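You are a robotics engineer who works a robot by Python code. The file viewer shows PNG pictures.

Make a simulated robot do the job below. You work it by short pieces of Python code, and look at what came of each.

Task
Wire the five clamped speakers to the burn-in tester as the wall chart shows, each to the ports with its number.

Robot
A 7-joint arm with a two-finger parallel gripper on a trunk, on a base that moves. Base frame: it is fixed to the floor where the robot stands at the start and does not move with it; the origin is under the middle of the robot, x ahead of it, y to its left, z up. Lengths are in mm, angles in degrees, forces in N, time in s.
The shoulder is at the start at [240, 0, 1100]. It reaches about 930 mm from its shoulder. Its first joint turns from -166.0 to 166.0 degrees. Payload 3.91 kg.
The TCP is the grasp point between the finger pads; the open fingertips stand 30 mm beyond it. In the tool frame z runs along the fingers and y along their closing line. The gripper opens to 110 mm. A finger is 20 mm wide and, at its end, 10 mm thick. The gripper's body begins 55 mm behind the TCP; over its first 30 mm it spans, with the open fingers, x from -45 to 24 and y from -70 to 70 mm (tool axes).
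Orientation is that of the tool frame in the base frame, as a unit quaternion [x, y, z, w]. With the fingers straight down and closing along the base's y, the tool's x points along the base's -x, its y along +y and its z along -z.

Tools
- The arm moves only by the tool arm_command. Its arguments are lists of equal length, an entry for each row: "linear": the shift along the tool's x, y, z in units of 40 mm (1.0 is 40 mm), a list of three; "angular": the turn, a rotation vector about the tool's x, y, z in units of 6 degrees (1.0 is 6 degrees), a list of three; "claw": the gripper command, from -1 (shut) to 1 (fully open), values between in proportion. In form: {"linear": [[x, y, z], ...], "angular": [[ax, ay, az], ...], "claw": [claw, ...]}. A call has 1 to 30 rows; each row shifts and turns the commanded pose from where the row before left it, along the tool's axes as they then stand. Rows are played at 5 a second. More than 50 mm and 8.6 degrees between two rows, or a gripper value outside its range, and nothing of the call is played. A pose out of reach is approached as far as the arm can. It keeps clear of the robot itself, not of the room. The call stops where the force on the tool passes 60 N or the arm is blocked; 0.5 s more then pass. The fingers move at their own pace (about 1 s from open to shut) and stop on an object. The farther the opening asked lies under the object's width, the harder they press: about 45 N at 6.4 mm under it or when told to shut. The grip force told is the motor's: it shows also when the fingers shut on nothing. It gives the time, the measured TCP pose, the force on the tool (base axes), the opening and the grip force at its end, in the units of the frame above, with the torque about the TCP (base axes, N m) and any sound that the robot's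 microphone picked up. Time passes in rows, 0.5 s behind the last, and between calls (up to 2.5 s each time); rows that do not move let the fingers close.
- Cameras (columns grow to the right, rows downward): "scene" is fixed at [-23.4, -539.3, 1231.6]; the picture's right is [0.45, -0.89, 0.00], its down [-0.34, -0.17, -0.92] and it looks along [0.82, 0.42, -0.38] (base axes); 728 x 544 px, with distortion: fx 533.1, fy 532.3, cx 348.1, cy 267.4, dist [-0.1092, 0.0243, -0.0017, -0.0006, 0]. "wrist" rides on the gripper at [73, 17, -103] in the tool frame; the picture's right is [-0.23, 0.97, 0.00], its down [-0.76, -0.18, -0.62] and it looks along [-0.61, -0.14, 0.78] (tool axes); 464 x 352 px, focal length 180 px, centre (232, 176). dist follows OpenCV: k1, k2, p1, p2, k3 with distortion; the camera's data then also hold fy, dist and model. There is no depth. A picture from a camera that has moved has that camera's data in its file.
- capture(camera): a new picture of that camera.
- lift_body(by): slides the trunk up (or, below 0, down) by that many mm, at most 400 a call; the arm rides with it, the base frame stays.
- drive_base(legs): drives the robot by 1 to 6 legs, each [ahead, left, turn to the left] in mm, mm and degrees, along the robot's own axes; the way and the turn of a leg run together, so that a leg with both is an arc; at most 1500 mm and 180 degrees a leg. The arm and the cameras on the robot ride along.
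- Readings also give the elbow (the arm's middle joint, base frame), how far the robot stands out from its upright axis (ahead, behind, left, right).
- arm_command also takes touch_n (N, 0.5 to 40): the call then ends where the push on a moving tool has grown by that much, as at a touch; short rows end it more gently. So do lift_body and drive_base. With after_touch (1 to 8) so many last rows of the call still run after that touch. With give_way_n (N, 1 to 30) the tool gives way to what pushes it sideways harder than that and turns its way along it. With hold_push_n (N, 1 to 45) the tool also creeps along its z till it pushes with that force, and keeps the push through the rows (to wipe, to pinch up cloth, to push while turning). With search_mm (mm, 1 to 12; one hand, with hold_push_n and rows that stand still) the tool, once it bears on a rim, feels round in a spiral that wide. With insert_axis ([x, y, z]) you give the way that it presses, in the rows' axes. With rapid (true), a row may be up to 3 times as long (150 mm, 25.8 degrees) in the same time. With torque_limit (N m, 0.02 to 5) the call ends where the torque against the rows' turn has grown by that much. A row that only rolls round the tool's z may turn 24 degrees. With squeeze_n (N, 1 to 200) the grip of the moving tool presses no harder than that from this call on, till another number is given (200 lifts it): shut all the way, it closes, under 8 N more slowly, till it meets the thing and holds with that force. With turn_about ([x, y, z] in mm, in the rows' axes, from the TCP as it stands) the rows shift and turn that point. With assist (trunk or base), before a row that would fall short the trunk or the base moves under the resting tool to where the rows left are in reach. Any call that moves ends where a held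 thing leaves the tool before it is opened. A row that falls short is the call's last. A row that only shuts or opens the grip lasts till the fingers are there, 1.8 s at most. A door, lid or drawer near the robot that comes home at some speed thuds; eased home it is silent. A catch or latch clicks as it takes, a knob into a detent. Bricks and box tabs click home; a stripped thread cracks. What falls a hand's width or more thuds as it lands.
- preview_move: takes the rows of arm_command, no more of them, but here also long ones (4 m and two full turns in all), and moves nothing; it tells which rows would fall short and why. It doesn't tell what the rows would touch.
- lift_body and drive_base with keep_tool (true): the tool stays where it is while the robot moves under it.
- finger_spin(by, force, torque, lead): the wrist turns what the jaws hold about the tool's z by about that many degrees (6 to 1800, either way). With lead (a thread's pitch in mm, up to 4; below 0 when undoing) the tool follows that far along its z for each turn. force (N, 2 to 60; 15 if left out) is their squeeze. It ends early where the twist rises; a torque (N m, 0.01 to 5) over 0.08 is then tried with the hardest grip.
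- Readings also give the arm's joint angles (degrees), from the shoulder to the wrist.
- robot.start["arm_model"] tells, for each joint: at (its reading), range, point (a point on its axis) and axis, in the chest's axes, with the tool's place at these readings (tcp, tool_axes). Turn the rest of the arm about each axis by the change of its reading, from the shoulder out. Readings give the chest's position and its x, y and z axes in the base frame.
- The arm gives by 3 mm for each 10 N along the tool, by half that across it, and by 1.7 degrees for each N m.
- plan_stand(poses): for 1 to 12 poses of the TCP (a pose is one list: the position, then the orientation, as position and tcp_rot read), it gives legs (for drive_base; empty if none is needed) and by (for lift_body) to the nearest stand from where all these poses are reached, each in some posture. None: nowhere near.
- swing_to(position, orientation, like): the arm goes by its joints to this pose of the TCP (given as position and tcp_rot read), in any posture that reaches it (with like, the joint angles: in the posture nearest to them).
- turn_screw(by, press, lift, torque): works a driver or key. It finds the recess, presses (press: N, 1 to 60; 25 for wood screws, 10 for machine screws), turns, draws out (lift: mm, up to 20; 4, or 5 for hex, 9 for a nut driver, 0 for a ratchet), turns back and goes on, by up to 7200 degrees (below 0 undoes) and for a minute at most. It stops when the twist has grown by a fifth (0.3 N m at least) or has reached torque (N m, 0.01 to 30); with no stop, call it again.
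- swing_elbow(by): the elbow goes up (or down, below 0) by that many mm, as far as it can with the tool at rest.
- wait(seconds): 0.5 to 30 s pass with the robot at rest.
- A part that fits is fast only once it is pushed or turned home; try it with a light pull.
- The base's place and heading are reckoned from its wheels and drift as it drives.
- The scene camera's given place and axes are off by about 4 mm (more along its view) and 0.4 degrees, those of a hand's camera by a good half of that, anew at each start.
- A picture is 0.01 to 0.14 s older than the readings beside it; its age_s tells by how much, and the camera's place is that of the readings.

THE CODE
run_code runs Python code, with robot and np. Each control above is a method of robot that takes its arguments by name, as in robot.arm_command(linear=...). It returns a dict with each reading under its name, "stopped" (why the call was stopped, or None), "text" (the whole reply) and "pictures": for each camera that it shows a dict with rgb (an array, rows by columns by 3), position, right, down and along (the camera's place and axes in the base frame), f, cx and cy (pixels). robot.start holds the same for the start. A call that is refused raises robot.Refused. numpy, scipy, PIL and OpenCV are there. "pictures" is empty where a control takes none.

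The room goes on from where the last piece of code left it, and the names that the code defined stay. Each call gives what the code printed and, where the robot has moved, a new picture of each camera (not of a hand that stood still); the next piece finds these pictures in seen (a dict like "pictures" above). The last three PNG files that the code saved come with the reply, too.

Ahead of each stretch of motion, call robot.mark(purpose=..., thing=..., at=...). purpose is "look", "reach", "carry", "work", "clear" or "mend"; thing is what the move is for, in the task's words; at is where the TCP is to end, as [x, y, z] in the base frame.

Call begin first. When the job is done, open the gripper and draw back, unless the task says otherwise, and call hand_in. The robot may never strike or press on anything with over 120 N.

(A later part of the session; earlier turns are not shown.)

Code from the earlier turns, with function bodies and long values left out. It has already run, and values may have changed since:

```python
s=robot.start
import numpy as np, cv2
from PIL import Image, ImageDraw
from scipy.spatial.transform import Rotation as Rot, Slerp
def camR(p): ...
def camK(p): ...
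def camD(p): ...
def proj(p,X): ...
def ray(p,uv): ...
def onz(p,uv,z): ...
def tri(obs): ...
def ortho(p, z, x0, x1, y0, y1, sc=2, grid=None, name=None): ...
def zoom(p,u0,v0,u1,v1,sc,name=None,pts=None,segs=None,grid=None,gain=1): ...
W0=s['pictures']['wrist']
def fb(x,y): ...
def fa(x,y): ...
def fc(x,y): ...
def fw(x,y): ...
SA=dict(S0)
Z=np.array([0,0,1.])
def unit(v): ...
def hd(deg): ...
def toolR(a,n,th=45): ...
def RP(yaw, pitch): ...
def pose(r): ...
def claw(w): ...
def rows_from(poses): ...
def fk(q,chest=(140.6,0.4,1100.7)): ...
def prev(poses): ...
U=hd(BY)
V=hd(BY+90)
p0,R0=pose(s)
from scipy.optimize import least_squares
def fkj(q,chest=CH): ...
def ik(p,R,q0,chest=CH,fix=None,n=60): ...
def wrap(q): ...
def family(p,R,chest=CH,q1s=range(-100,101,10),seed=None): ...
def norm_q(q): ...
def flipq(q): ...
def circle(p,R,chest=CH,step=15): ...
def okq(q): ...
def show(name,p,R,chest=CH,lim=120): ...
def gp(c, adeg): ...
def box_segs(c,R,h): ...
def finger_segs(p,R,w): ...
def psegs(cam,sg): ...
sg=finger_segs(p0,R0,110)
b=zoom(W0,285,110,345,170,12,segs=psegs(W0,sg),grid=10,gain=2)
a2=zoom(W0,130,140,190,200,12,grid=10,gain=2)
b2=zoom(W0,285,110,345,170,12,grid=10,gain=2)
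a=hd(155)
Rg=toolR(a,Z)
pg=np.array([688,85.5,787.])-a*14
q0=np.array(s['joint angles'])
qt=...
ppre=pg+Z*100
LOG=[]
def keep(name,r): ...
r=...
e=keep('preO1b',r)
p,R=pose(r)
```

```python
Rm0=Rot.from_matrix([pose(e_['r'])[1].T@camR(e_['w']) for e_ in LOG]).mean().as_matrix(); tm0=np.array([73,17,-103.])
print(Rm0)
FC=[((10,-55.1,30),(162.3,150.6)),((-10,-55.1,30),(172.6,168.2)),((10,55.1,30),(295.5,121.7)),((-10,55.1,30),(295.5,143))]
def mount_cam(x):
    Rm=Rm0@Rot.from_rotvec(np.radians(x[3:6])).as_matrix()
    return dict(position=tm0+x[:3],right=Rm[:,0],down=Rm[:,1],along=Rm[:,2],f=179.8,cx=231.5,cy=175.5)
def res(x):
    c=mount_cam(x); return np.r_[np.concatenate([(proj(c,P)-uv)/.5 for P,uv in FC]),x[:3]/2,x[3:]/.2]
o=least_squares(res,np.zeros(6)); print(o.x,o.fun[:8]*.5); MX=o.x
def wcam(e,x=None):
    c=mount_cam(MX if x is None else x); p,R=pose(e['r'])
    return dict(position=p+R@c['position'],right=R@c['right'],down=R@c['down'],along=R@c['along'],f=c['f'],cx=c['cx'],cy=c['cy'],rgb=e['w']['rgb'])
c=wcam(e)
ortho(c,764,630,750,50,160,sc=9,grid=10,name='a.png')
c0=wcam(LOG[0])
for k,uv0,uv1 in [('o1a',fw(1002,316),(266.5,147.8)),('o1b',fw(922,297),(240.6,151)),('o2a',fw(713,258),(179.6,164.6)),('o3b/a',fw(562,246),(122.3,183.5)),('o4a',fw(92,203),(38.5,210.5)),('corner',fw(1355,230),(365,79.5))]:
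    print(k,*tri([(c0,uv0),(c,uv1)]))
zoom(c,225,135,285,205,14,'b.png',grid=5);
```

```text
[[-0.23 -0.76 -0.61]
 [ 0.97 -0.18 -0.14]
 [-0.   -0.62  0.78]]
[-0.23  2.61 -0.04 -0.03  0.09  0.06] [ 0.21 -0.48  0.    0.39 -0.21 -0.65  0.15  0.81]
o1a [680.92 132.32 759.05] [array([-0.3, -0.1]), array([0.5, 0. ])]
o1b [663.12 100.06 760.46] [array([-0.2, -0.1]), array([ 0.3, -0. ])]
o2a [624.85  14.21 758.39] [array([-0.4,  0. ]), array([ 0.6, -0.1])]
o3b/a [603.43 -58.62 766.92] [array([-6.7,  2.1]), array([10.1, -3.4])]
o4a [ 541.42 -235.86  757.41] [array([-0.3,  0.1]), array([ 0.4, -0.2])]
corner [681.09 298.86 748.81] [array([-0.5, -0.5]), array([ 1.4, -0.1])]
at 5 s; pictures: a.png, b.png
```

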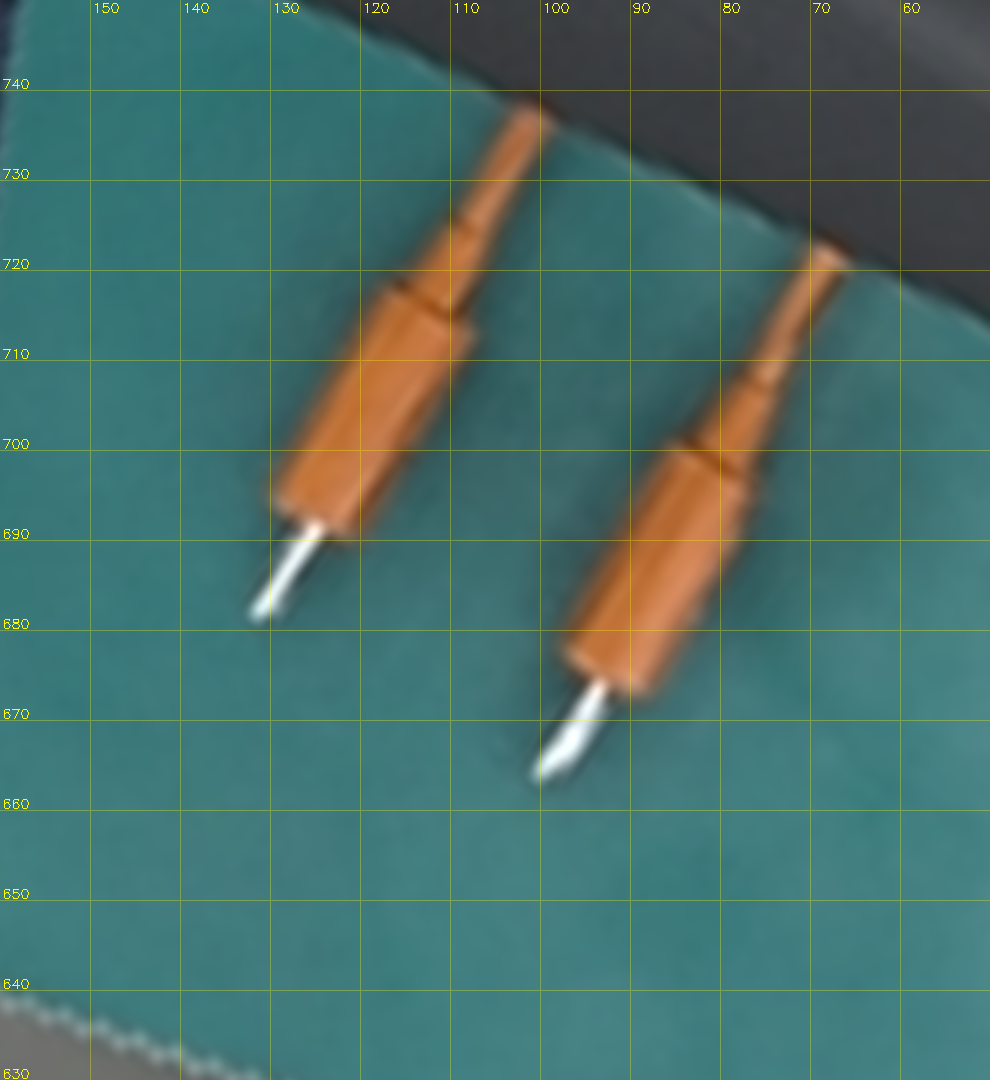

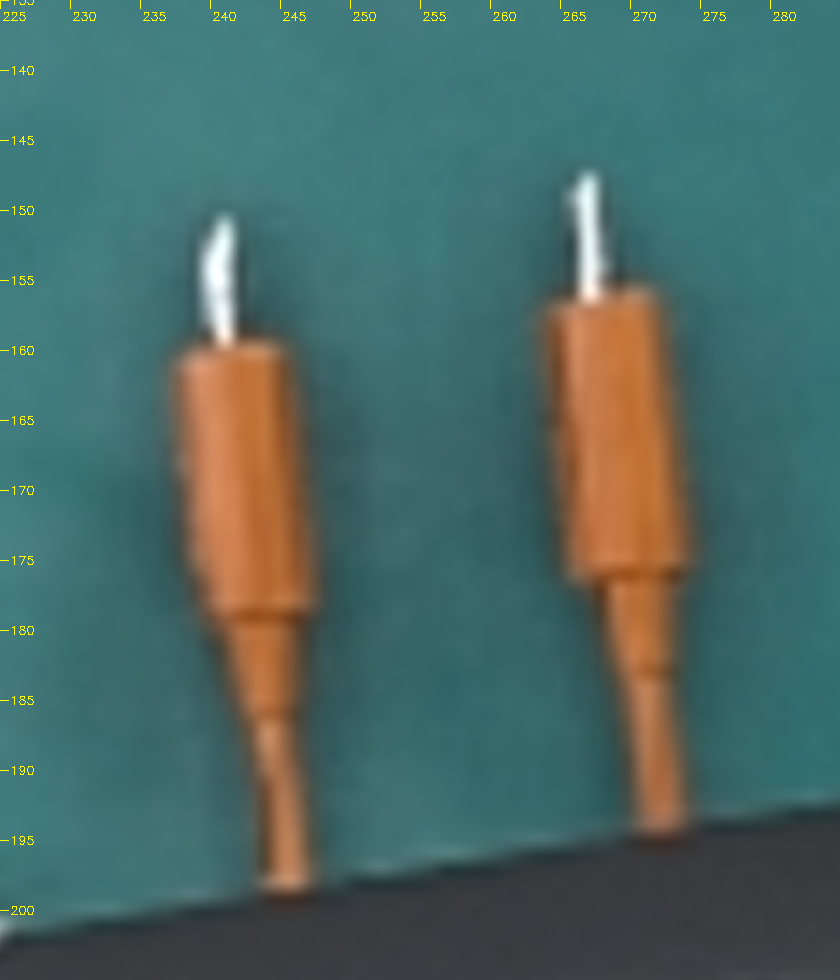

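```python
lib4 = r'''
from scipy.interpolate import PchipInterpolator, CubicSpline
from scipy.ndimage import gaussian_filter1d
from scipy.spatial.transform import RotationSpline
def plan(start,wps,vmax=40,wmax=7.5,blend=.25,nmin=2):
    # wps: (p,R,width); corners are rounded, speed ramps up and down
    P=[start]+list(wps)
    d=[max(np.linalg.norm(b[0]-a[0])/vmax,np.degrees(Rot.from_matrix(a[1].T@b[1]).magnitude())/wmax,.2) for a,b in zip(P[:-1],P[1:])]
    T=np.r_[0,np.cumsum(d)]; N=600; t=np.linspace(0,T[-1],N)
    pos=np.array([np.interp(t,T,[w[0][k] for w in P]) for k in range(3)]).T
    wid=np.interp(t,T,[w[2] for w in P])
    q=Slerp(T,Rot.from_matrix([w[1] for w in P]))(np.clip(t,0,T[-1])).as_quat()
    for i in range(1,N):
        if q[i]@q[i-1]<0: q[i]*=-1
    X=np.c_[pos,q]
    if len(P)>2:
        sg=min(blend*min(d),1.2)/T[-1]*N*1.6; m=int(4*sg)+2; m=min(m,N-1)
        Xe=np.vstack([2*X[0]-X[m:0:-1],X,2*X[-1]-X[-2:-m-2:-1]]); X=gaussian_filter1d(Xe,sg,axis=0)[m:-m]
    n=max(nmin,int(np.ceil(T[-1]+1.5)))
    sp=np.minimum(1,np.minimum(np.arange(n)+.8,n-np.arange(n)-.4)/2.); f=np.cumsum(sp)/sp.sum()
    out=[]
    for k in f:
        x=np.array([np.interp(k*T[-1],t,X[:,j]) for j in range(7)])
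        out.append((x[:3],Rot.from_quat(x[3:]).as_matrix(),float(np.interp(k*T[-1],t,wid))))
    out[-1]=P[-1]
    return out
ST={}
def brief(r):
    return 't %.1f p %s F %s T %s w %.1f gf %.0f q %s stop %s'%(r['t'],r['position'],r['contact_force'],r['ft_torque'],r['gripper_width'],r['gripper_force'],np.round(r['joint angles']).astype(int).tolist(),r['stopped'])
STD=('t','position','tcp_rot','contact_force','ft_torque','gripper_width','gripper_force','joint angles','elbow','trunk travel left (down, up)','robot x, y, heading','stands out','chest position','chest axes')
def extra(r): return ' | '.join(l for l in r['text'].split('\n') if l.split(':')[0] not in STD)
def send(seq,name='',start=None,quiet=False,**kw):
    st=start or ST['cur']
    L,A=rows_from([st[:2]]+[x[:2] for x in seq]); C=[claw(x[2]) for x in seq]
    r=robot.arm_command(linear=L,angular=A,claw=C,**kw)
    p,R=pose(r); ST['cur']=(p,R,seq[-1][2]); ST['r']=r; ST['aim']=seq[-1]
    if not quiet:
        print(name,len(L),'rows',brief(r),'|',extra(r)); print('    err',p-seq[-1][0],np.degrees(Rot.from_matrix(R@seq[-1][1].T).as_rotvec()))
    keep(name,r); return r
def go(wps,name='',check=True,vmax=40,wmax=7.5,blend=.25,**kw):
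    seq=plan(ST['cur'],wps,vmax,wmax,blend)
    for i in range(0,len(seq),30):
        part=seq[i:i+30]
        if check:
            t=prev([ST['cur'][:2]]+[x[:2] for x in part])
            if 'every row' not in t: raise RuntimeError(t)
        r=send(part,name,**kw)
        if r['stopped']: break
    return r
'''
open('lib4.py','w').write(lib4); exec(lib4)
ST['cur']=(*pose(r),110.)
ZT=754
f_=onz(c,(241.3,159.8),ZT+8); b_=onz(c,(243.7,178.8),ZT+8); a=unit(f_-b_); print(f_,b_,np.linalg.norm(f_-b_),np.degrees(np.arctan2(a[1],a[0])))
def grasp_pose(face,a,zc,back=17.5,th=45):
    # the fingers' low corner lies `back` behind the plug's face, at height zc
    R=toolR(a,Z,th); cn=np.array([face[0],face[1],zc])-a*back
    return cn-R@np.array([-10,0,30.]),R
pg,Rg=grasp_pose(f_,a,ZT+1); print(pg)
r=go([(pg+Z*22,Rg,26)],'nearO1b')
e=LOG[-1]; c=wcam(e); p,R=pose(r); print(R.T@(e['w']['position']-p))
zoom(c,195,100,295,200,10,'a.png',grid=5,segs=psegs(c,finger_segs(p,R,r['gripper_width'])));
```

```text
[674.26  93.26 762.  ] [698.3   80.72 762.  ] 27.11419376874137 152.45787762328754
[702.31  78.63 783.28]
nearO1b 4 rows t 6.5 p [701.6, 79.9, 805.5] F [-0.5, -0.8, -0.3] T [-0.01, 0.02, 0.02] w 25.7 gf 0 q [-31, 100, 128, 76, -117, -101, -6] stop None | joints allow a turn about the tool's z of: [180.0, -170.0]
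    err [-0.71  1.27  0.22] [ 0.04  0.41 -0.11]
[  71.9    18.3  -102.75]
at 6 s; pictures: scene, wrist, a.png
```

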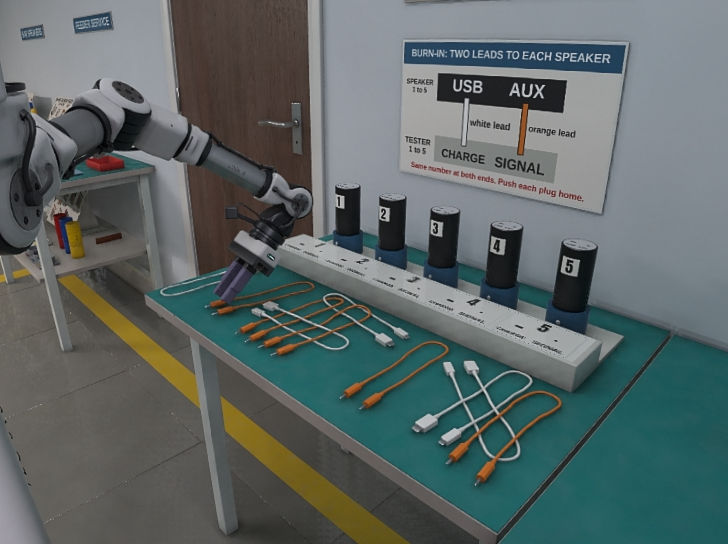

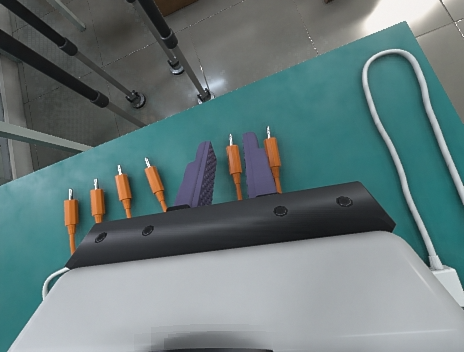

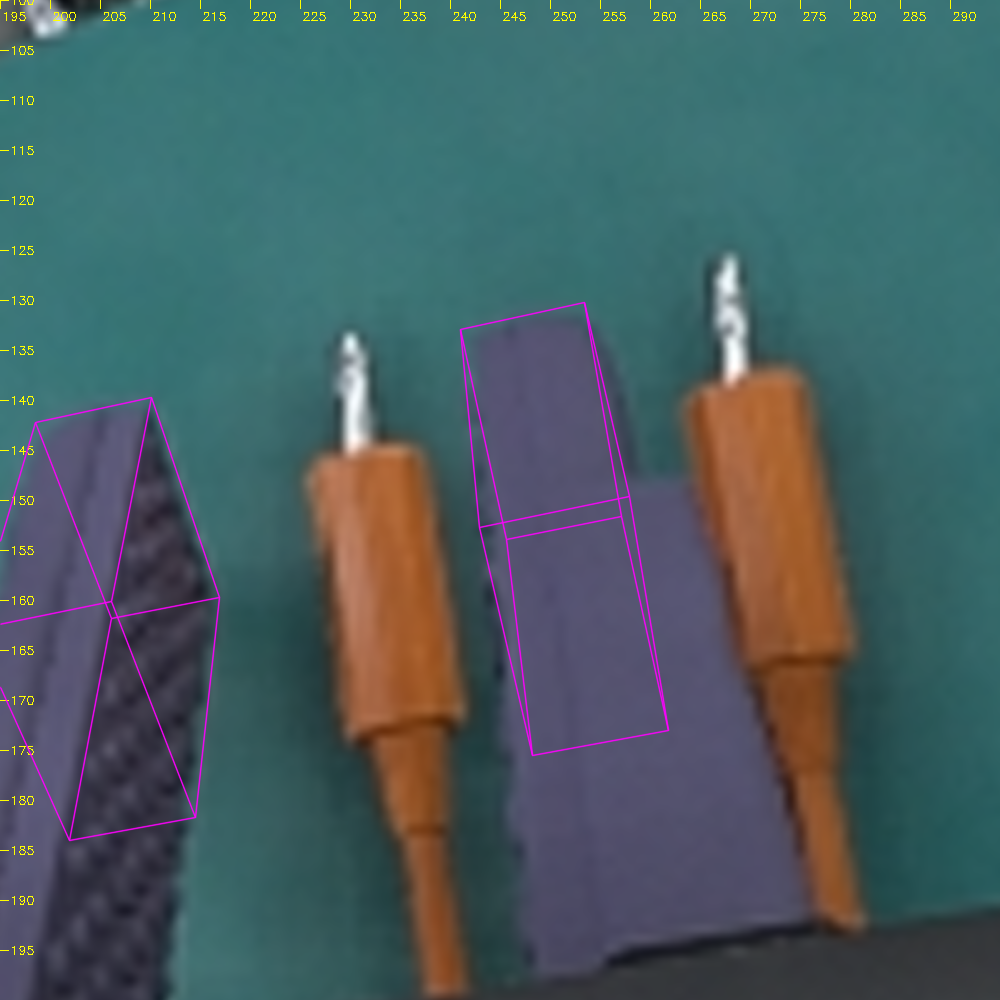

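```python
def tcp_from_cam(e):
    R=camR(e['w'])@Rm0.T; return np.array(e['w']['position'])-R@tm0,R
for e_ in LOG:
    p,R=pose(e_['r']); p2,R2=tcp_from_cam(e_); p3,R3,_,_=fkj(e_['r']['joint angles'],np.array(e_['r']['chest position']))
    print(e_['name'],p,'cam-tcp',p2-p,np.degrees(Rot.from_matrix(R2@R.T).as_rotvec()),'fk-tcp',p3-p,np.degrees(Rot.from_matrix(R3@R.T).as_rotvec()))
f2=onz(c,(231.3,145.3),ZT+8); b2=onz(c,(235.6,172.7),ZT+8); a2=unit(f2-b2); print(f2,b2,np.linalg.norm(f2-b2),np.degrees(np.arctan2(a2[1],a2[0])))
c1=wcam(LOG[1])
print(tri([(c1,(240.8,150.5)),(c,(230,133.3)),(c0,fw(922,297))]))
print(tri([(c1,(266.8,147.4)),(c,(267.8,125.5)),(c0,fw(1002,316))]))
for i in range(3):
    cc=robot.capture(camera='wrist'); print(cc['pictures']['wrist']['position'],cc['pictures']['wrist']['along'],cc.keys())
print(e['w']['position'],e['w']['along'])
```

```text
start [ 590.8  226.8 1049.7] cam-tcp [ 0.39  0.13 -1.57] [-0.06 -0.09 -0.  ] fk-tcp [-0.56  0.02 -0.04] [-0.05  0.09 -0.09]
preO1b [700.1  79.9 887. ] cam-tcp [ 2.44  0.04 -1.32] [ 0.08  0.06 -0.04] fk-tcp [1.67 0.31 1.32] [ 0.12  0.11 -0.1 ]
nearO1b [701.6  79.9 805.5] cam-tcp [ 1.58  0.7  -1.05] [-0.05 -0.2   0.16] fk-tcp [-0.07 -0.42 -0.26] [-0.05 -0.06 -0.02]
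[675.79  93.42 762.  ] [699.64  80.53 762.  ] 27.109053739451902 151.61808194245504
(array([663.42, 100.13, 759.6 ]), [array([0.3, 0.8]), array([-0.4, -1. ]), array([-0. , -0.1])])
(array([681.23, 132.7 , 758.83]), [array([0.5, 0.5]), array([-0.6, -0.6]), array([-0.1, -0.1])])
[730.3  85.9 928.8] [-0.18 -0.07 -0.98] dict_keys(['stopped', 'text', 'taken', 'pictures'])
[730.3  85.9 928.8] [-0.18 -0.07 -0.98] dict_keys(['stopped', 'text', 'taken', 'pictures'])
[730.3  85.9 928.8] [-0.18 -0.07 -0.98] dict_keys(['stopped', 'text', 'taken', 'pictures'])
[730.3  85.9 928.8] [-0.18 -0.07 -0.98]
at 6 s; pictures: none, as the robot has not moved
```

```python
a=hd(152); pg,Rg=grasp_pose(np.array([675.3,93.4]),a,ZT+1,back=17.5); print(pg)
p,R,w=ST['cur']
seq=[(pg+Z*dz,Rg,26) for dz in (17,12,8,5,3,2,1,0,-1,-2,-3,-4,-5)]
r=send(seq,'touchO1b',touch_n=2.5)
e=LOG[-1]; p,R=pose(r); print('corner',p+R@np.array([-10,0,30]), tcp_from_cam(e)[0]-p)
c=wcam(e)
zoom(c,195,100,295,200,10,'a.png',grid=5,segs=psegs(c,finger_segs(p,R,r['gripper_width'])));
```

```text
[703.24  78.54 783.28]
touchO1b 13 rows t 9.5 p [704.8, 76.6, 779.2] F [-0.4, 0.5, 0.2] T [-0.02, 0.01, 0.0] w 25.7 gf 0 q [-30, 96, 130, 74, -115, -100, -6] stop None | joints allow a turn about the tool's z of: [180.0, -170.0]
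    err [ 1.56 -1.94  0.92] [ 0.15 -0.1   0.  ]
corner [692.36  83.31 750.91] [ 1.22  0.34 -1.78]
at 9 s; pictures: scene, wrist, a.png
```

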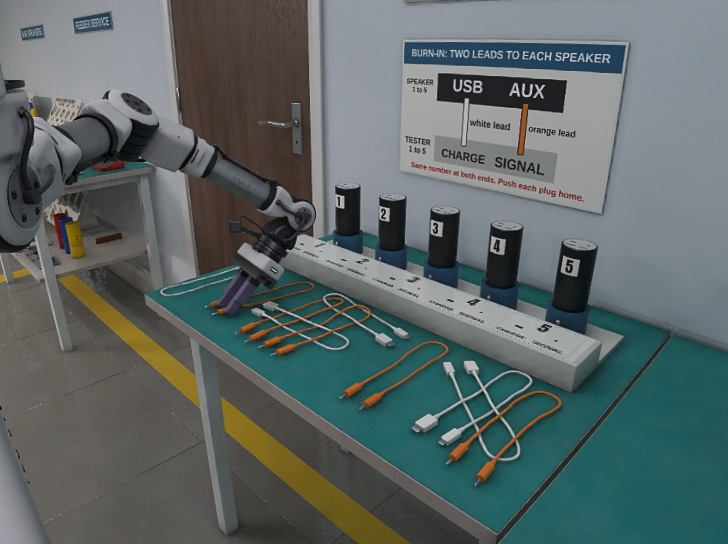

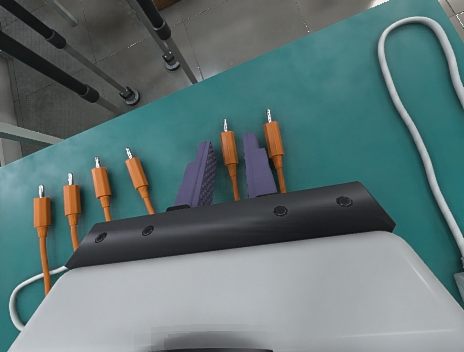

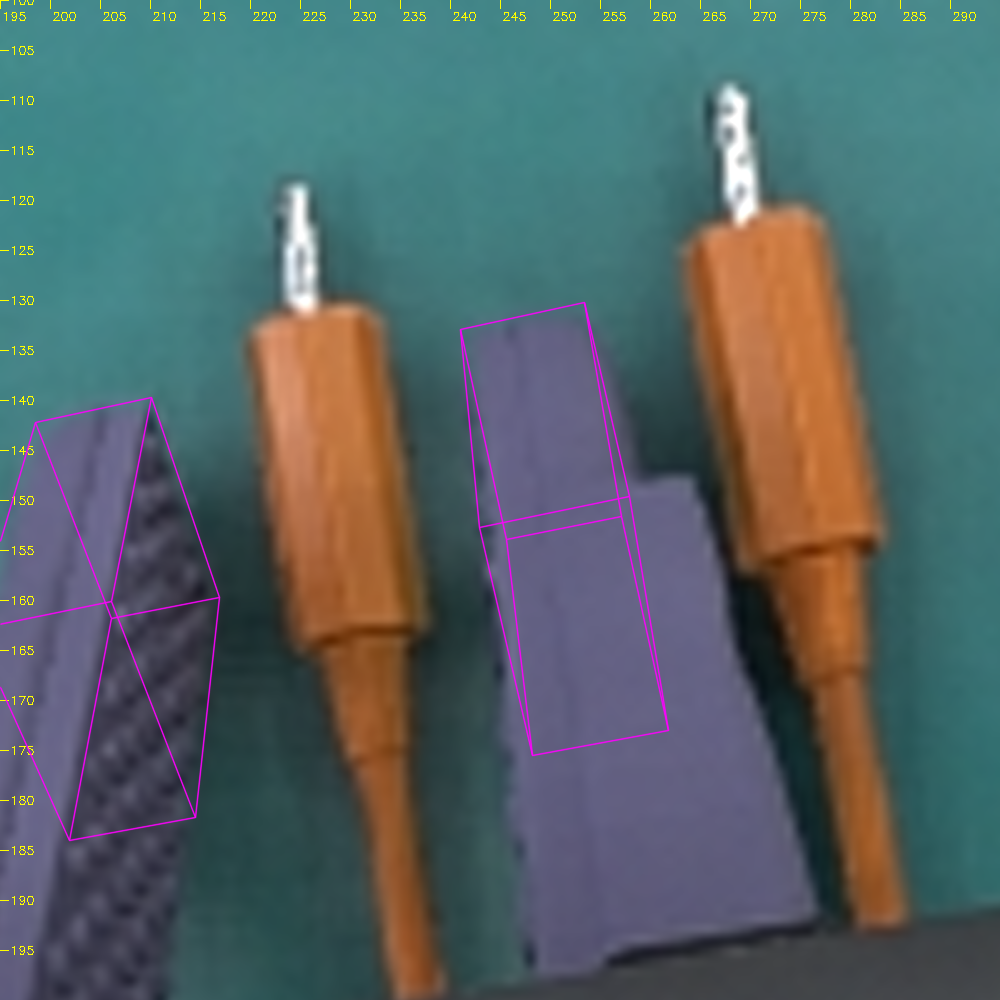

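```python
zoom(LOG[3]['w'],20,135,160,215,10,'a.png',grid=5); zoom(LOG[2]['w'],45,145,185,225,10,'b.png',grid=5);
def wcam2(e,x=None):
    c=mount_cam(MX if x is None else x); p,R=tcp_from_cam(e)
    return dict(position=p+R@c['position'],right=R@c['right'],down=R@c['down'],along=R@c['along'],f=c['f'],cx=c['cx'],cy=c['cy'],rgb=e['w']['rgb'])
for W in (wcam,wcam2):
    cs=[W(e_) for e_ in LOG]
    print(tri([(cs[1],(240.8,150.5)),(cs[2],(230,133.3)),(cs[3],(224.6,118.3)),(cs[0],fw(922,297))]))
    print(tri([(cs[1],(266.8,147.4)),(cs[2],(267.8,125.5)),(cs[3],(267.8,108.3)),(cs[0],fw(1002,316))]))
    print(tri([(cs[1],(179.6,164.6)),(cs[2],(146.5,157.5)),(cs[3],(128,148)),(cs[0],fw(713,258))]))
```

```text
(array([663.59,  99.89, 758.71]), [array([0.3, 1.1]), array([-0.3, -0.4]), array([-0.1, -1.1]), array([-0. , -0.2])])
(array([681.29, 132.53, 758.29]), [array([0.5, 0.7]), array([-0.7, -0.2]), array([ 0.4, -0.7]), array([-0.1, -0.1])])
(array([625.08,  13.65, 756.83]), [array([0.8, 0.4]), array([-0.7,  0.1]), array([ 0. , -0.6]), array([-0.3, -0.1])])
(array([665.08, 100.1 , 756.91]), [array([0. , 0.7]), array([-0.6, -0.1]), array([-0.1, -0.9]), array([ 0.3, -0. ])])
(array([682.81, 132.78, 756.7 ]), [array([0.1, 0.3]), array([-1.1,  0.2]), array([ 0.5, -0.5]), array([0.2, 0. ])])
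(array([626.37,  13.5 , 754.48]), [array([0.6, 0.2]), array([-0.7,  0.1]), array([-0.1, -0.2]), array([-0. , -0.1])])
at 9 s; pictures: a.png, b.png
```

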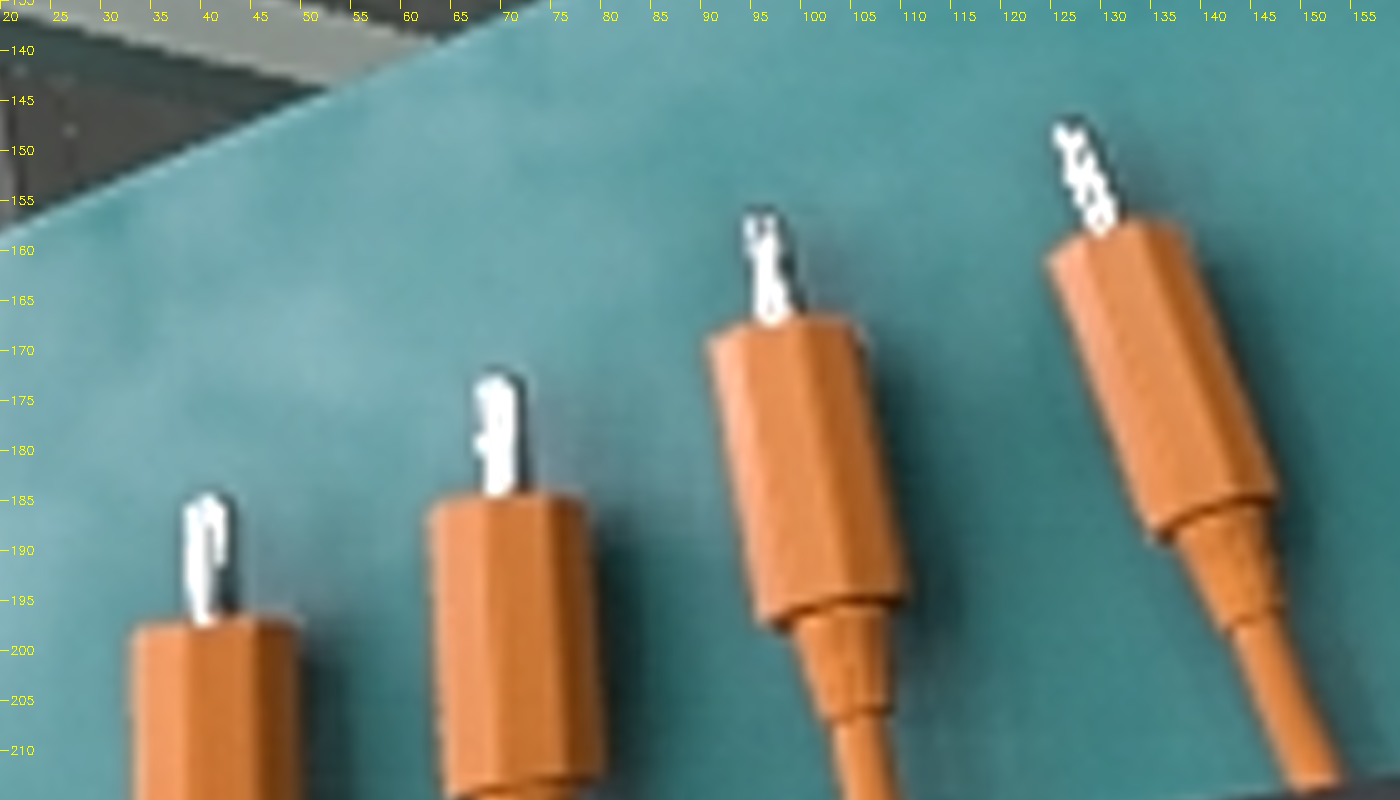

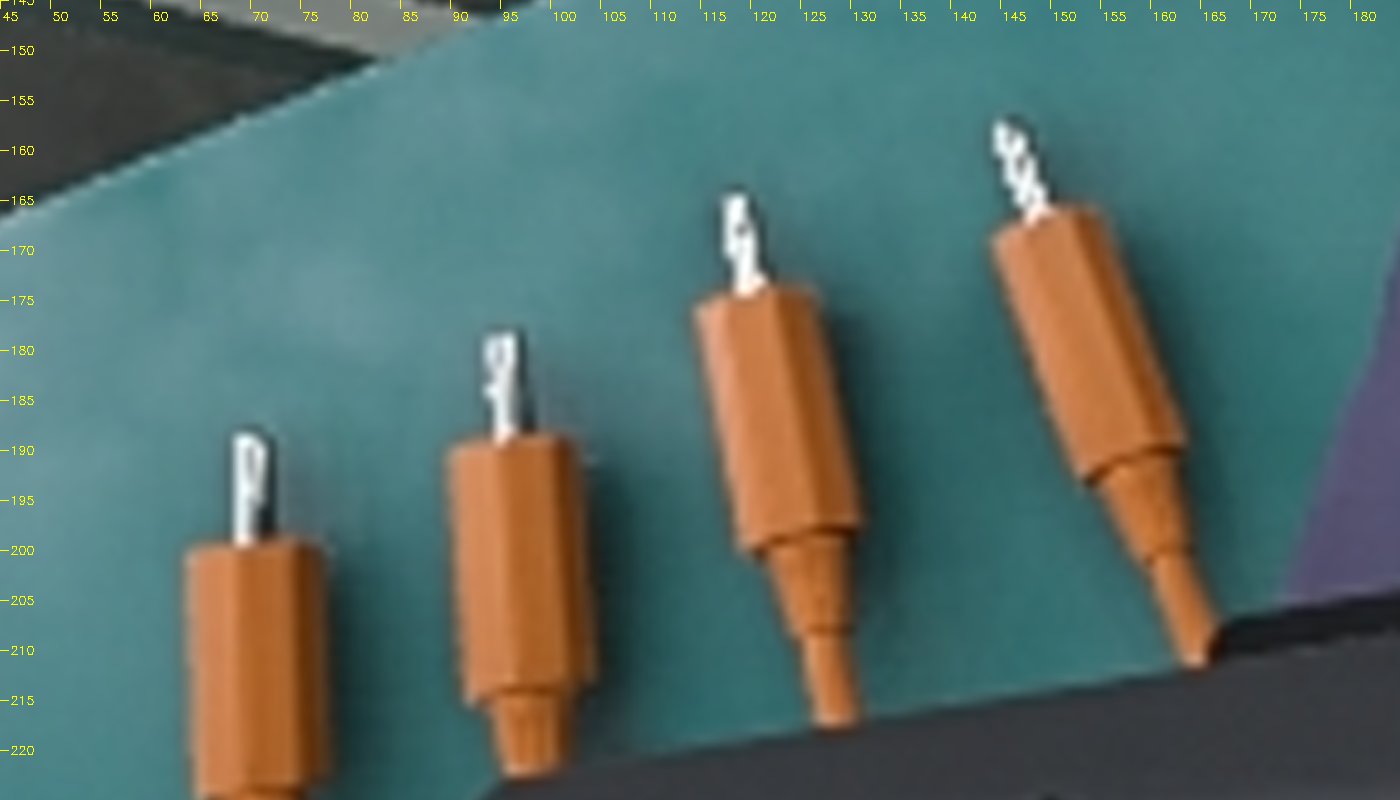

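```python
cmd=np.array([704.5,76.95,778.06])
seq=[(cmd+a*min(1.2,.4*(i+1))-Z*.5*(i+1),Rg,26) for i in range(10)]
r=send(seq,'touchO1b2',start=(cmd,Rg,26),touch_n=2.)
e=LOG[-1]; p,R=pose(r); print('corner',p+R@np.array([-10,0,30]), tcp_from_cam(e)[0]-p); print(r['text'])
```

```text
touchO1b2 10 rows t 10.6 p [704.8, 76.5, 779.2] F [0.5, 0.2, 0.1] T [0.01, 0.02, 0.01] w 25.7 gf 0 q [-30, 96, 130, 74, -115, -100, -6] stop stopped in row 3: the force on the tool changed by as much as was asked; the commanded pose now lies on the row's line, as far along as the tool got | joints allow a turn about the tool's z of: [180.0, -170.0] | stopped in row 3: the force on the tool changed by as much as was asked; the commanded pose now lies on the row's line, as far along as the tool got
    err [ 1.36 -1.01  6.14] [ 0.15 -0.1   0.  ]
corner [692.36  83.21 750.91] [ 1.14  0.42 -1.79]
t: 10.6
position: [704.8, 76.5, 779.2]
tcp_rot: [0.223, 0.897, 0.094, -0.371]
contact_force: [0.5, 0.2, 0.1]
ft_torque: [0.01, 0.02, 0.01]
gripper_width: 25.7
gripper_force: 0.0
joint angles: [-29.6, 96.3, 129.5, 73.5, -115.2, -99.7, -6.0]
elbow: [567.2, 155.2, 1120.5]
joints allow a turn about the tool's z of: [180.0, -170.0]
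trunk travel left (down, up): [-618.0, 64.0]
robot x, y, heading: [-0.4, -1.6, 0.1]
stands out: [895.0, 340.0, 340.0, 340.0]
chest position: [140.2, -0.6, 1103.9]
chest axes: [[1.0, 0.0, 0.0], [0.0, 1.0, 0.0], [0.0, 0.0, 1.0]]
stopped in row 3: the force on the tool changed by as much as was asked; the commanded pose now lies on the row's line, as far along as the tool got
at 11 s; pictures: scene, wrist
```

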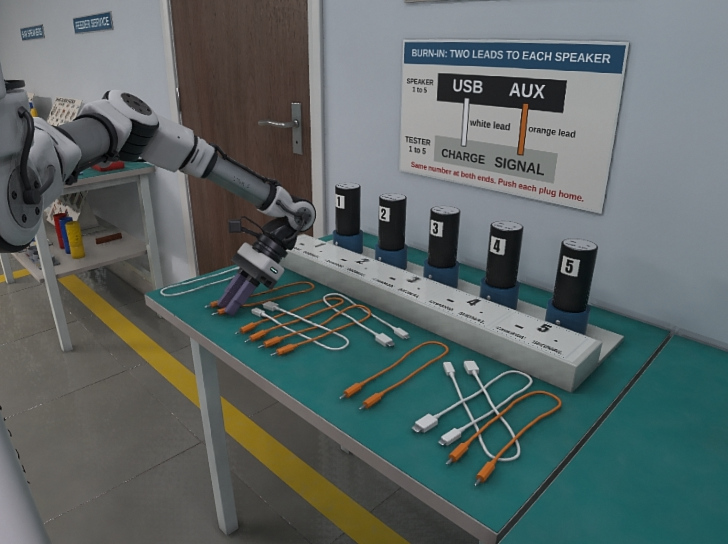

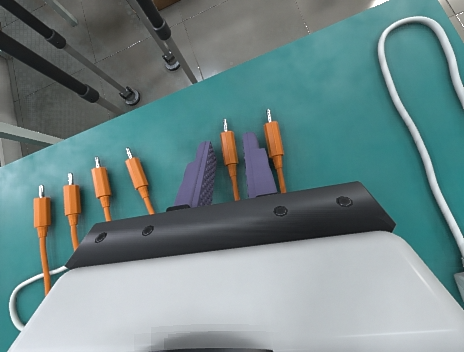

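```python
ZT=750.6
p,R=pose(r); c=wcam(LOG[-1])
f2=onz(c,(226.5,131),ZT+8); b2=onz(c,(231.2,163.7),ZT+8); print(f2,b2,np.linalg.norm(f2-b2),R.T@(f2-p),R.T@(b2-p))
lat=R[:,1]*(R[:,1]@((f2+b2)/2-p))
tg=p+Z*.8+lat+a*1.0
r=send([(tg,R,20),(tg,R,0),(tg,R,0),(tg,R,0)],'gripO1b')
e=LOG[-1]; c=wcam(e); p,R=pose(r)
zoom(c,195,100,295,200,10,'a.png',grid=5,segs=psegs(c,finger_segs(p,R,r['gripper_width'])));
```

```text
[674.34  93.7  758.6 ] [699.04  79.79 758.6 ] 28.35378071238386 [10.17  0.83 39.3 ] [-9.87  0.13 19.26]
gripO1b 4 rows t 11.6 p [704.0, 78.0, 779.4] F [0.1, 0.9, 0.4] T [0.03, -0.05, 0.0] w 10.4 gf 45 q [-30, 96, 129, 74, -115, -100, -6] stop None | mean force: [-0.3, 0.51, 0.8] | joints allow a turn about the tool's z of: [180.0, -170.0]
    err [-0.14  0.61 -0.6 ] [ 0.1  -0.03 -0.04]
at 12 s; pictures: scene, wrist, a.png
```

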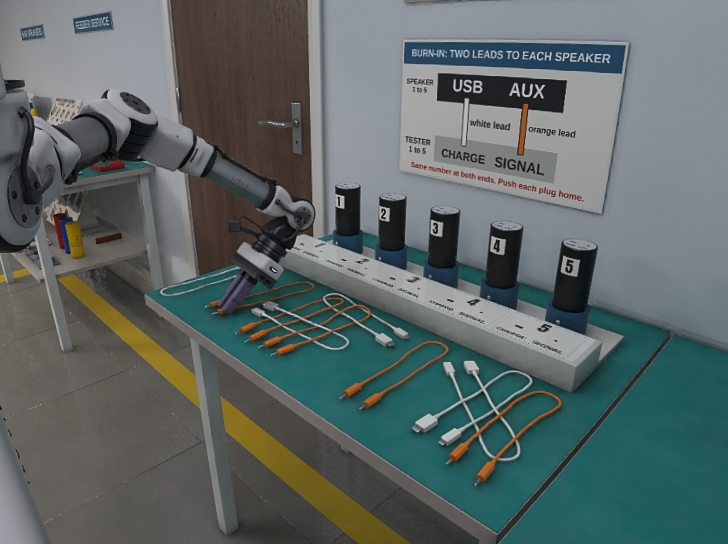

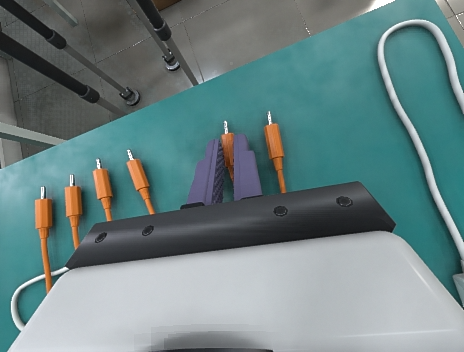

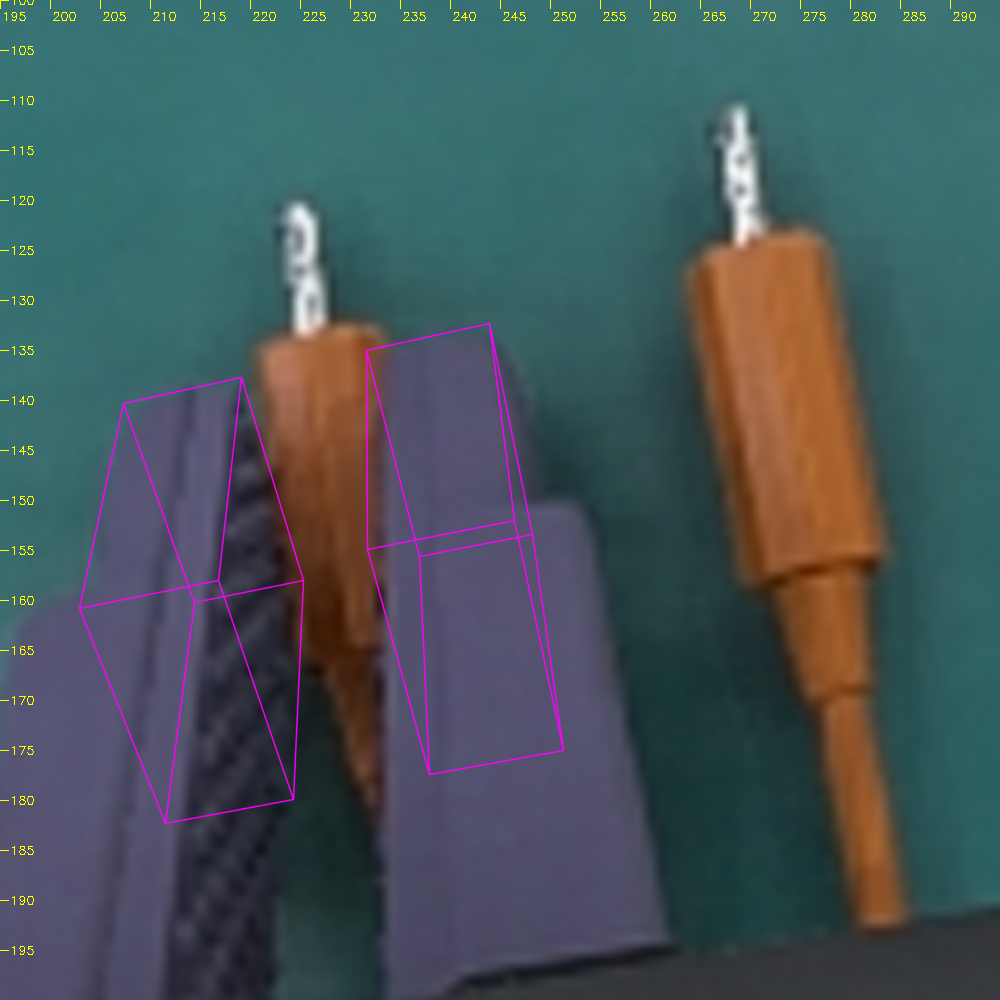

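```python
tipw=onz(c,(224.6,120.0),ZT+5.5); TIP=R.T@(tipw-p); print('tip in tool',TIP)
robot.mark(purpose='carry',thing='orange lead plug to tester SIGNAL 1',at=[935,35,825])
p,R,w=ST['cur']
r=go([(p+Z*45+U*10,RP(-27,-38),0),(np.array([835,62,875.]),RP(-20,12),0)],'carryO1b')
e=LOG[-1]; c=wcam(e); p,R=pose(r); print(tcp_from_cam(e)[0]-p)
zoom(c,0,0,464,260,3,'a.png',grid=20); zoom(e['s'],180,140,420,340,6,'b.png',grid=20);
```

```text
tip in tool [16.13  0.44 49.09]
carryO1b 10 rows t 13.9 p [836.2, 61.2, 874.9] F [0.5, -0.5, 0.3] T [0.05, 0.04, -0.03] w 10.4 gf 45 q [-49, 106, 112, 89, -104, -58, -15] stop None | joints allow a turn about the tool's z of: [180.0, -170.0]
    err [ 1.2 -0.8 -0.1] [-0.3   0.16 -0.08]
[ 1.57  1.59 -3.24]
at 14 s; pictures: scene, wrist, a.png, b.png
```

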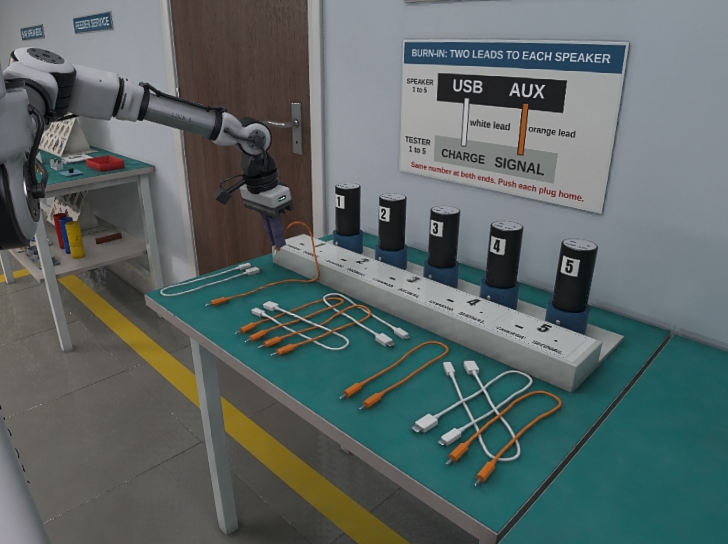

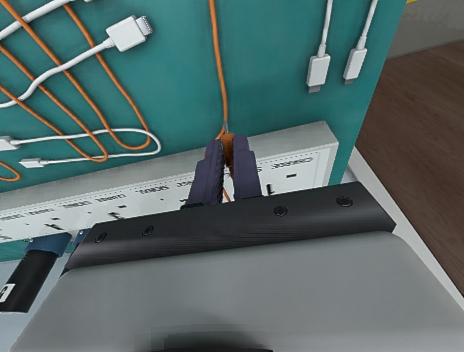

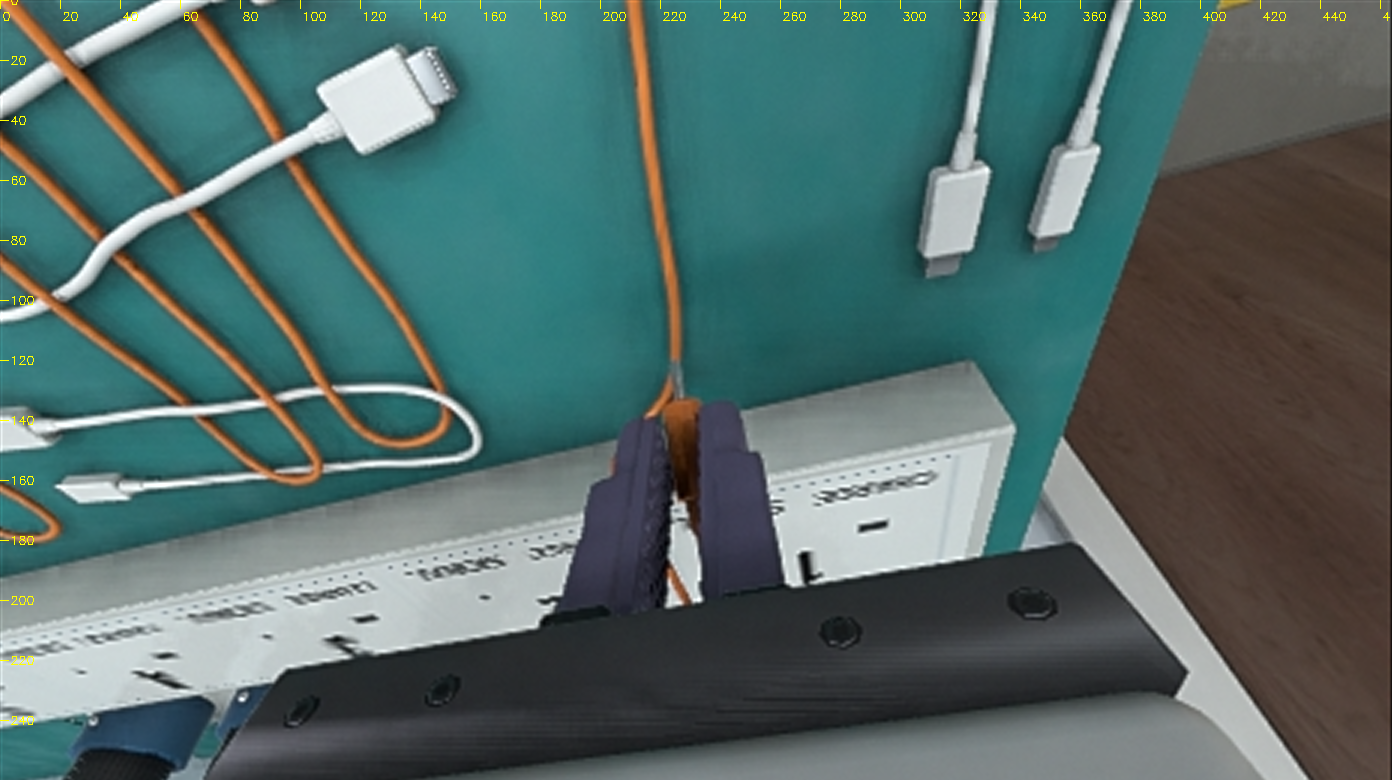

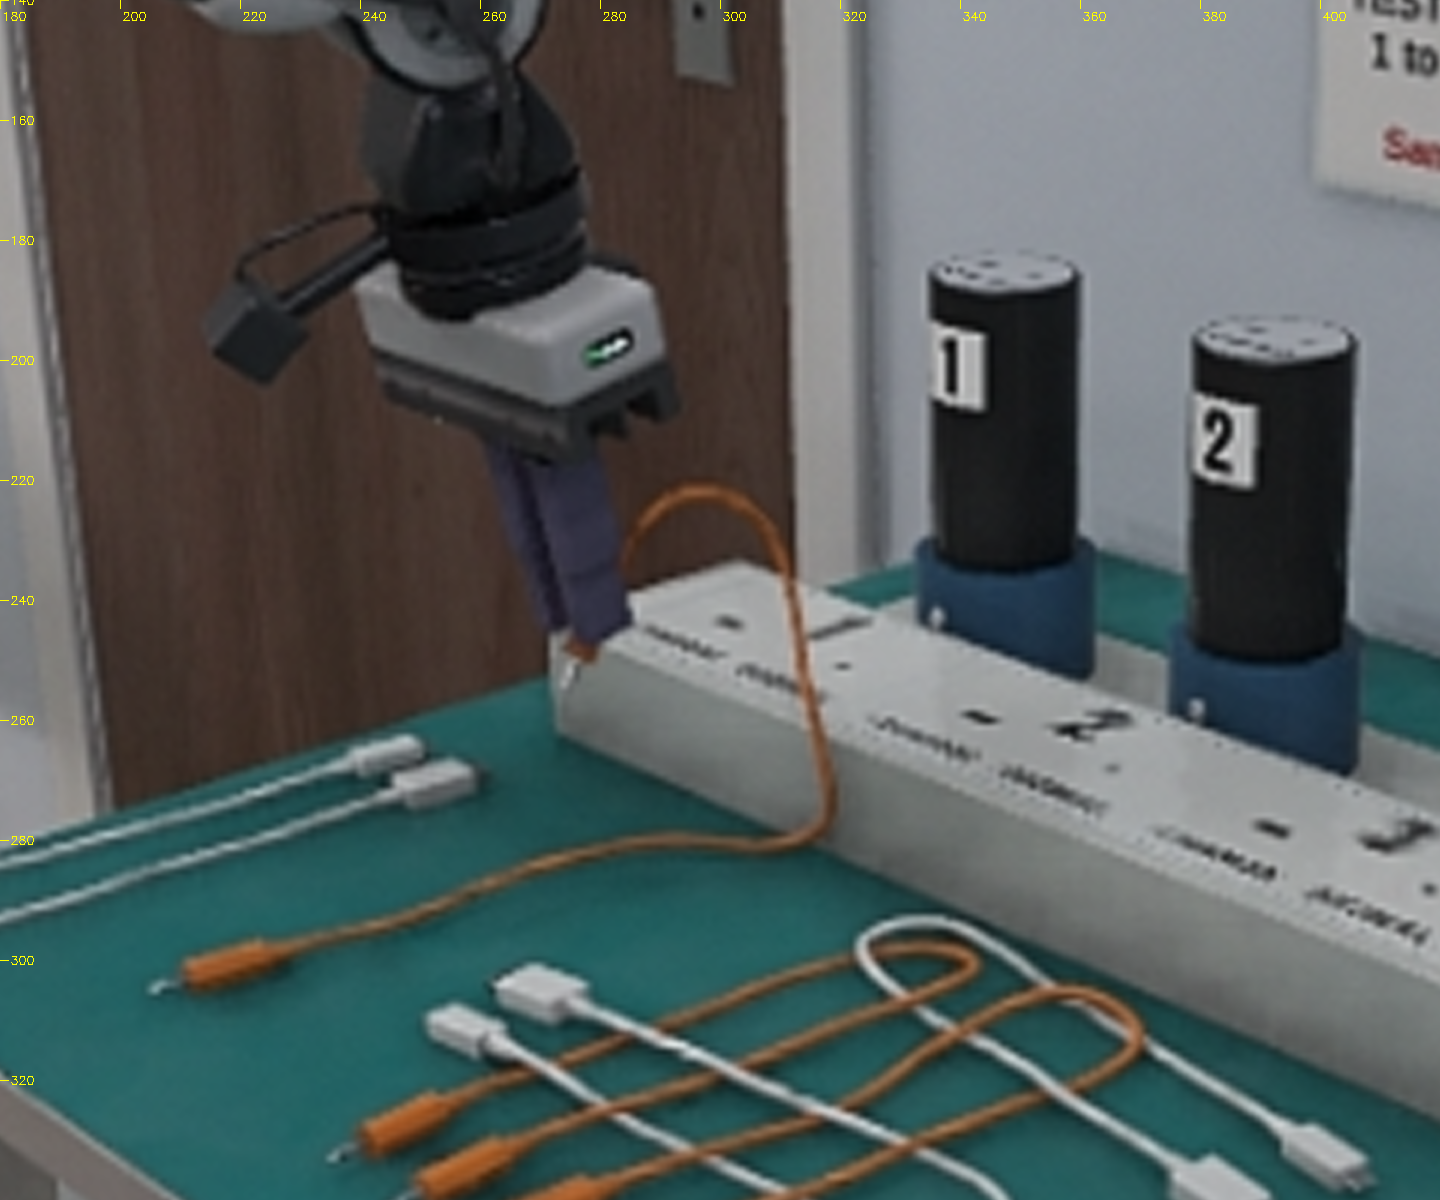

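```python
def blob(rgb,uv,ru=4,rv=3,frac=.35,it=2):
    g=rgb.astype(float).mean(2); u,v=uv
    for _ in range(it):
        u0,v0=int(round(u)),int(round(v)); P=g[v0-rv:v0+rv+1,u0-ru:u0+ru+1]
        bg=np.median(np.r_[P[0],P[-1],P[:,0],P[:,-1]]); d=bg-P; d=np.clip(d-frac*d.max(),0,None)
        vv,uu=np.mgrid[v0-rv:v0+rv+1,u0-ru:u0+ru+1]; u,v=(d*uu).sum()/d.sum(),(d*vv).sum()/d.sum()
    return np.array([u,v])
OBS=[] # (log index, 'w'/'s', point name, uv)
i=len(LOG)-1
for n_,uv,ru in [('CH1',(290.8,175.3),7),('SG2',(161.5,199),3),('CH3',(122,206.5),6),('SG3',(89,212),3),('CH4',(55.5,218.5),5),('SG4',(26.5,223.7),3)]:
    b=blob(LOG[i]['w']['rgb'],uv,ru); OBS.append((i,'w',n_,b))
for n_,uv in [('CH5',fw(143,715)),('SG5',fw(29,709)),('CH4',fw(387,731)),('SG4',fw(274,725))]:
    OBS.append((0,'w',n_,blob(W0['rgb'],uv,3,2)))
for n_,uv,ru in [('CH1',fa(208,297),4),('SG1',fa(284,326),2),('CH2',fa(376,359),5),('SG2',fa(463,394),2),('CH3',fa(569,434),5),('SG3',fa(674,474),2),('CH4',fa(801,522),5),('SG4',fa(925,569),3),('CH5',fa(1077,627),6),('SG5',fa(1223,683),3)]:
    OBS.append((0,'s',n_,blob(SA['rgb'],uv,ru,2)))
UV=lambda X:np.array([X@U,X@V,X[2]])
for i_,cn,n_,uv in OBS:
    cam=SA if cn=='s' else wcam(LOG[i_]); print(i_,cn,n_,uv,UV(onz(cam,uv,795.6)))
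for n_ in('CH4','SG4'): print(n_,tri([(wcam(LOG[i_]),uv) for i_,cn,m,uv in OBS if m==n_ and cn=='w']))
zoom(LOG[i]['w'],255,30,385,200,7,'a.png',grid=10,pts=[o[3] for o in OBS if o[0]==i]);
zoom(LOG[i]['w'],90,0,170,65,14,'b.png',grid=10);
```

```text
6 w CH1 [290.87 175.32] [900.18 389.69 795.6 ]
6 w SG2 [161.47 199.  ] [898.6  180.65 795.6 ]
6 w CH3 [121.69 206.26] [897.97 105.54 795.6 ]
6 w SG3 [ 88.91 212.  ] [896.73  39.69 795.6 ]
6 w CH4 [ 54.98 218.49] [896.97 -35.   795.6 ]
6 w SG4 [ 27.08 224.  ] [ 897.72 -101.67  795.6 ]
0 w CH5 [ 27.96 212.61] [ 895.74 -171.8   795.6 ]
0 w SG5 [  5.4 211.6] [ 897.12 -236.3   795.6 ]
0 w CH4 [ 76.95 215.59] [896.54 -30.74 795.6 ]
0 w SG4 [ 54.52 214.51] [897.57 -96.59 795.6 ]
0 s CH1 [301.51 243.73] [914.3  420.58 795.6 ]
0 s SG1 [320.48 251.  ] [913.87 351.59 795.6 ]
0 s CH2 [343.37 259.55] [914.32 275.67 795.6 ]
0 s SG2 [365.39 268.  ] [913.83 207.38 795.6 ]
0 s CH3 [392.15 278.17] [913.64 131.31 795.6 ]
0 s SG3 [418.24 288.18] [913.13  62.87 795.6 ]
0 s CH4 [449.92 300.12] [913.29 -12.8  795.6 ]
0 s SG4 [480.81 312.  ] [912.67 -81.   795.6 ]
0 s CH5 [518.63 326.28] [ 912.78 -156.91  795.6 ]
0 s SG5 [555.35 340.32] [ 912.33 -224.66  795.6 ]
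CH4 (array([ 836.56, -311.53,  798.95]), [array([-0. , -0.1]), array([-0. ,  0.1])])
SG4 (array([ 816.33, -373.18,  799.16]), [array([-0. , -0.1]), array([-0.,  0.])])
at 14 s; pictures: a.png, b.png
```

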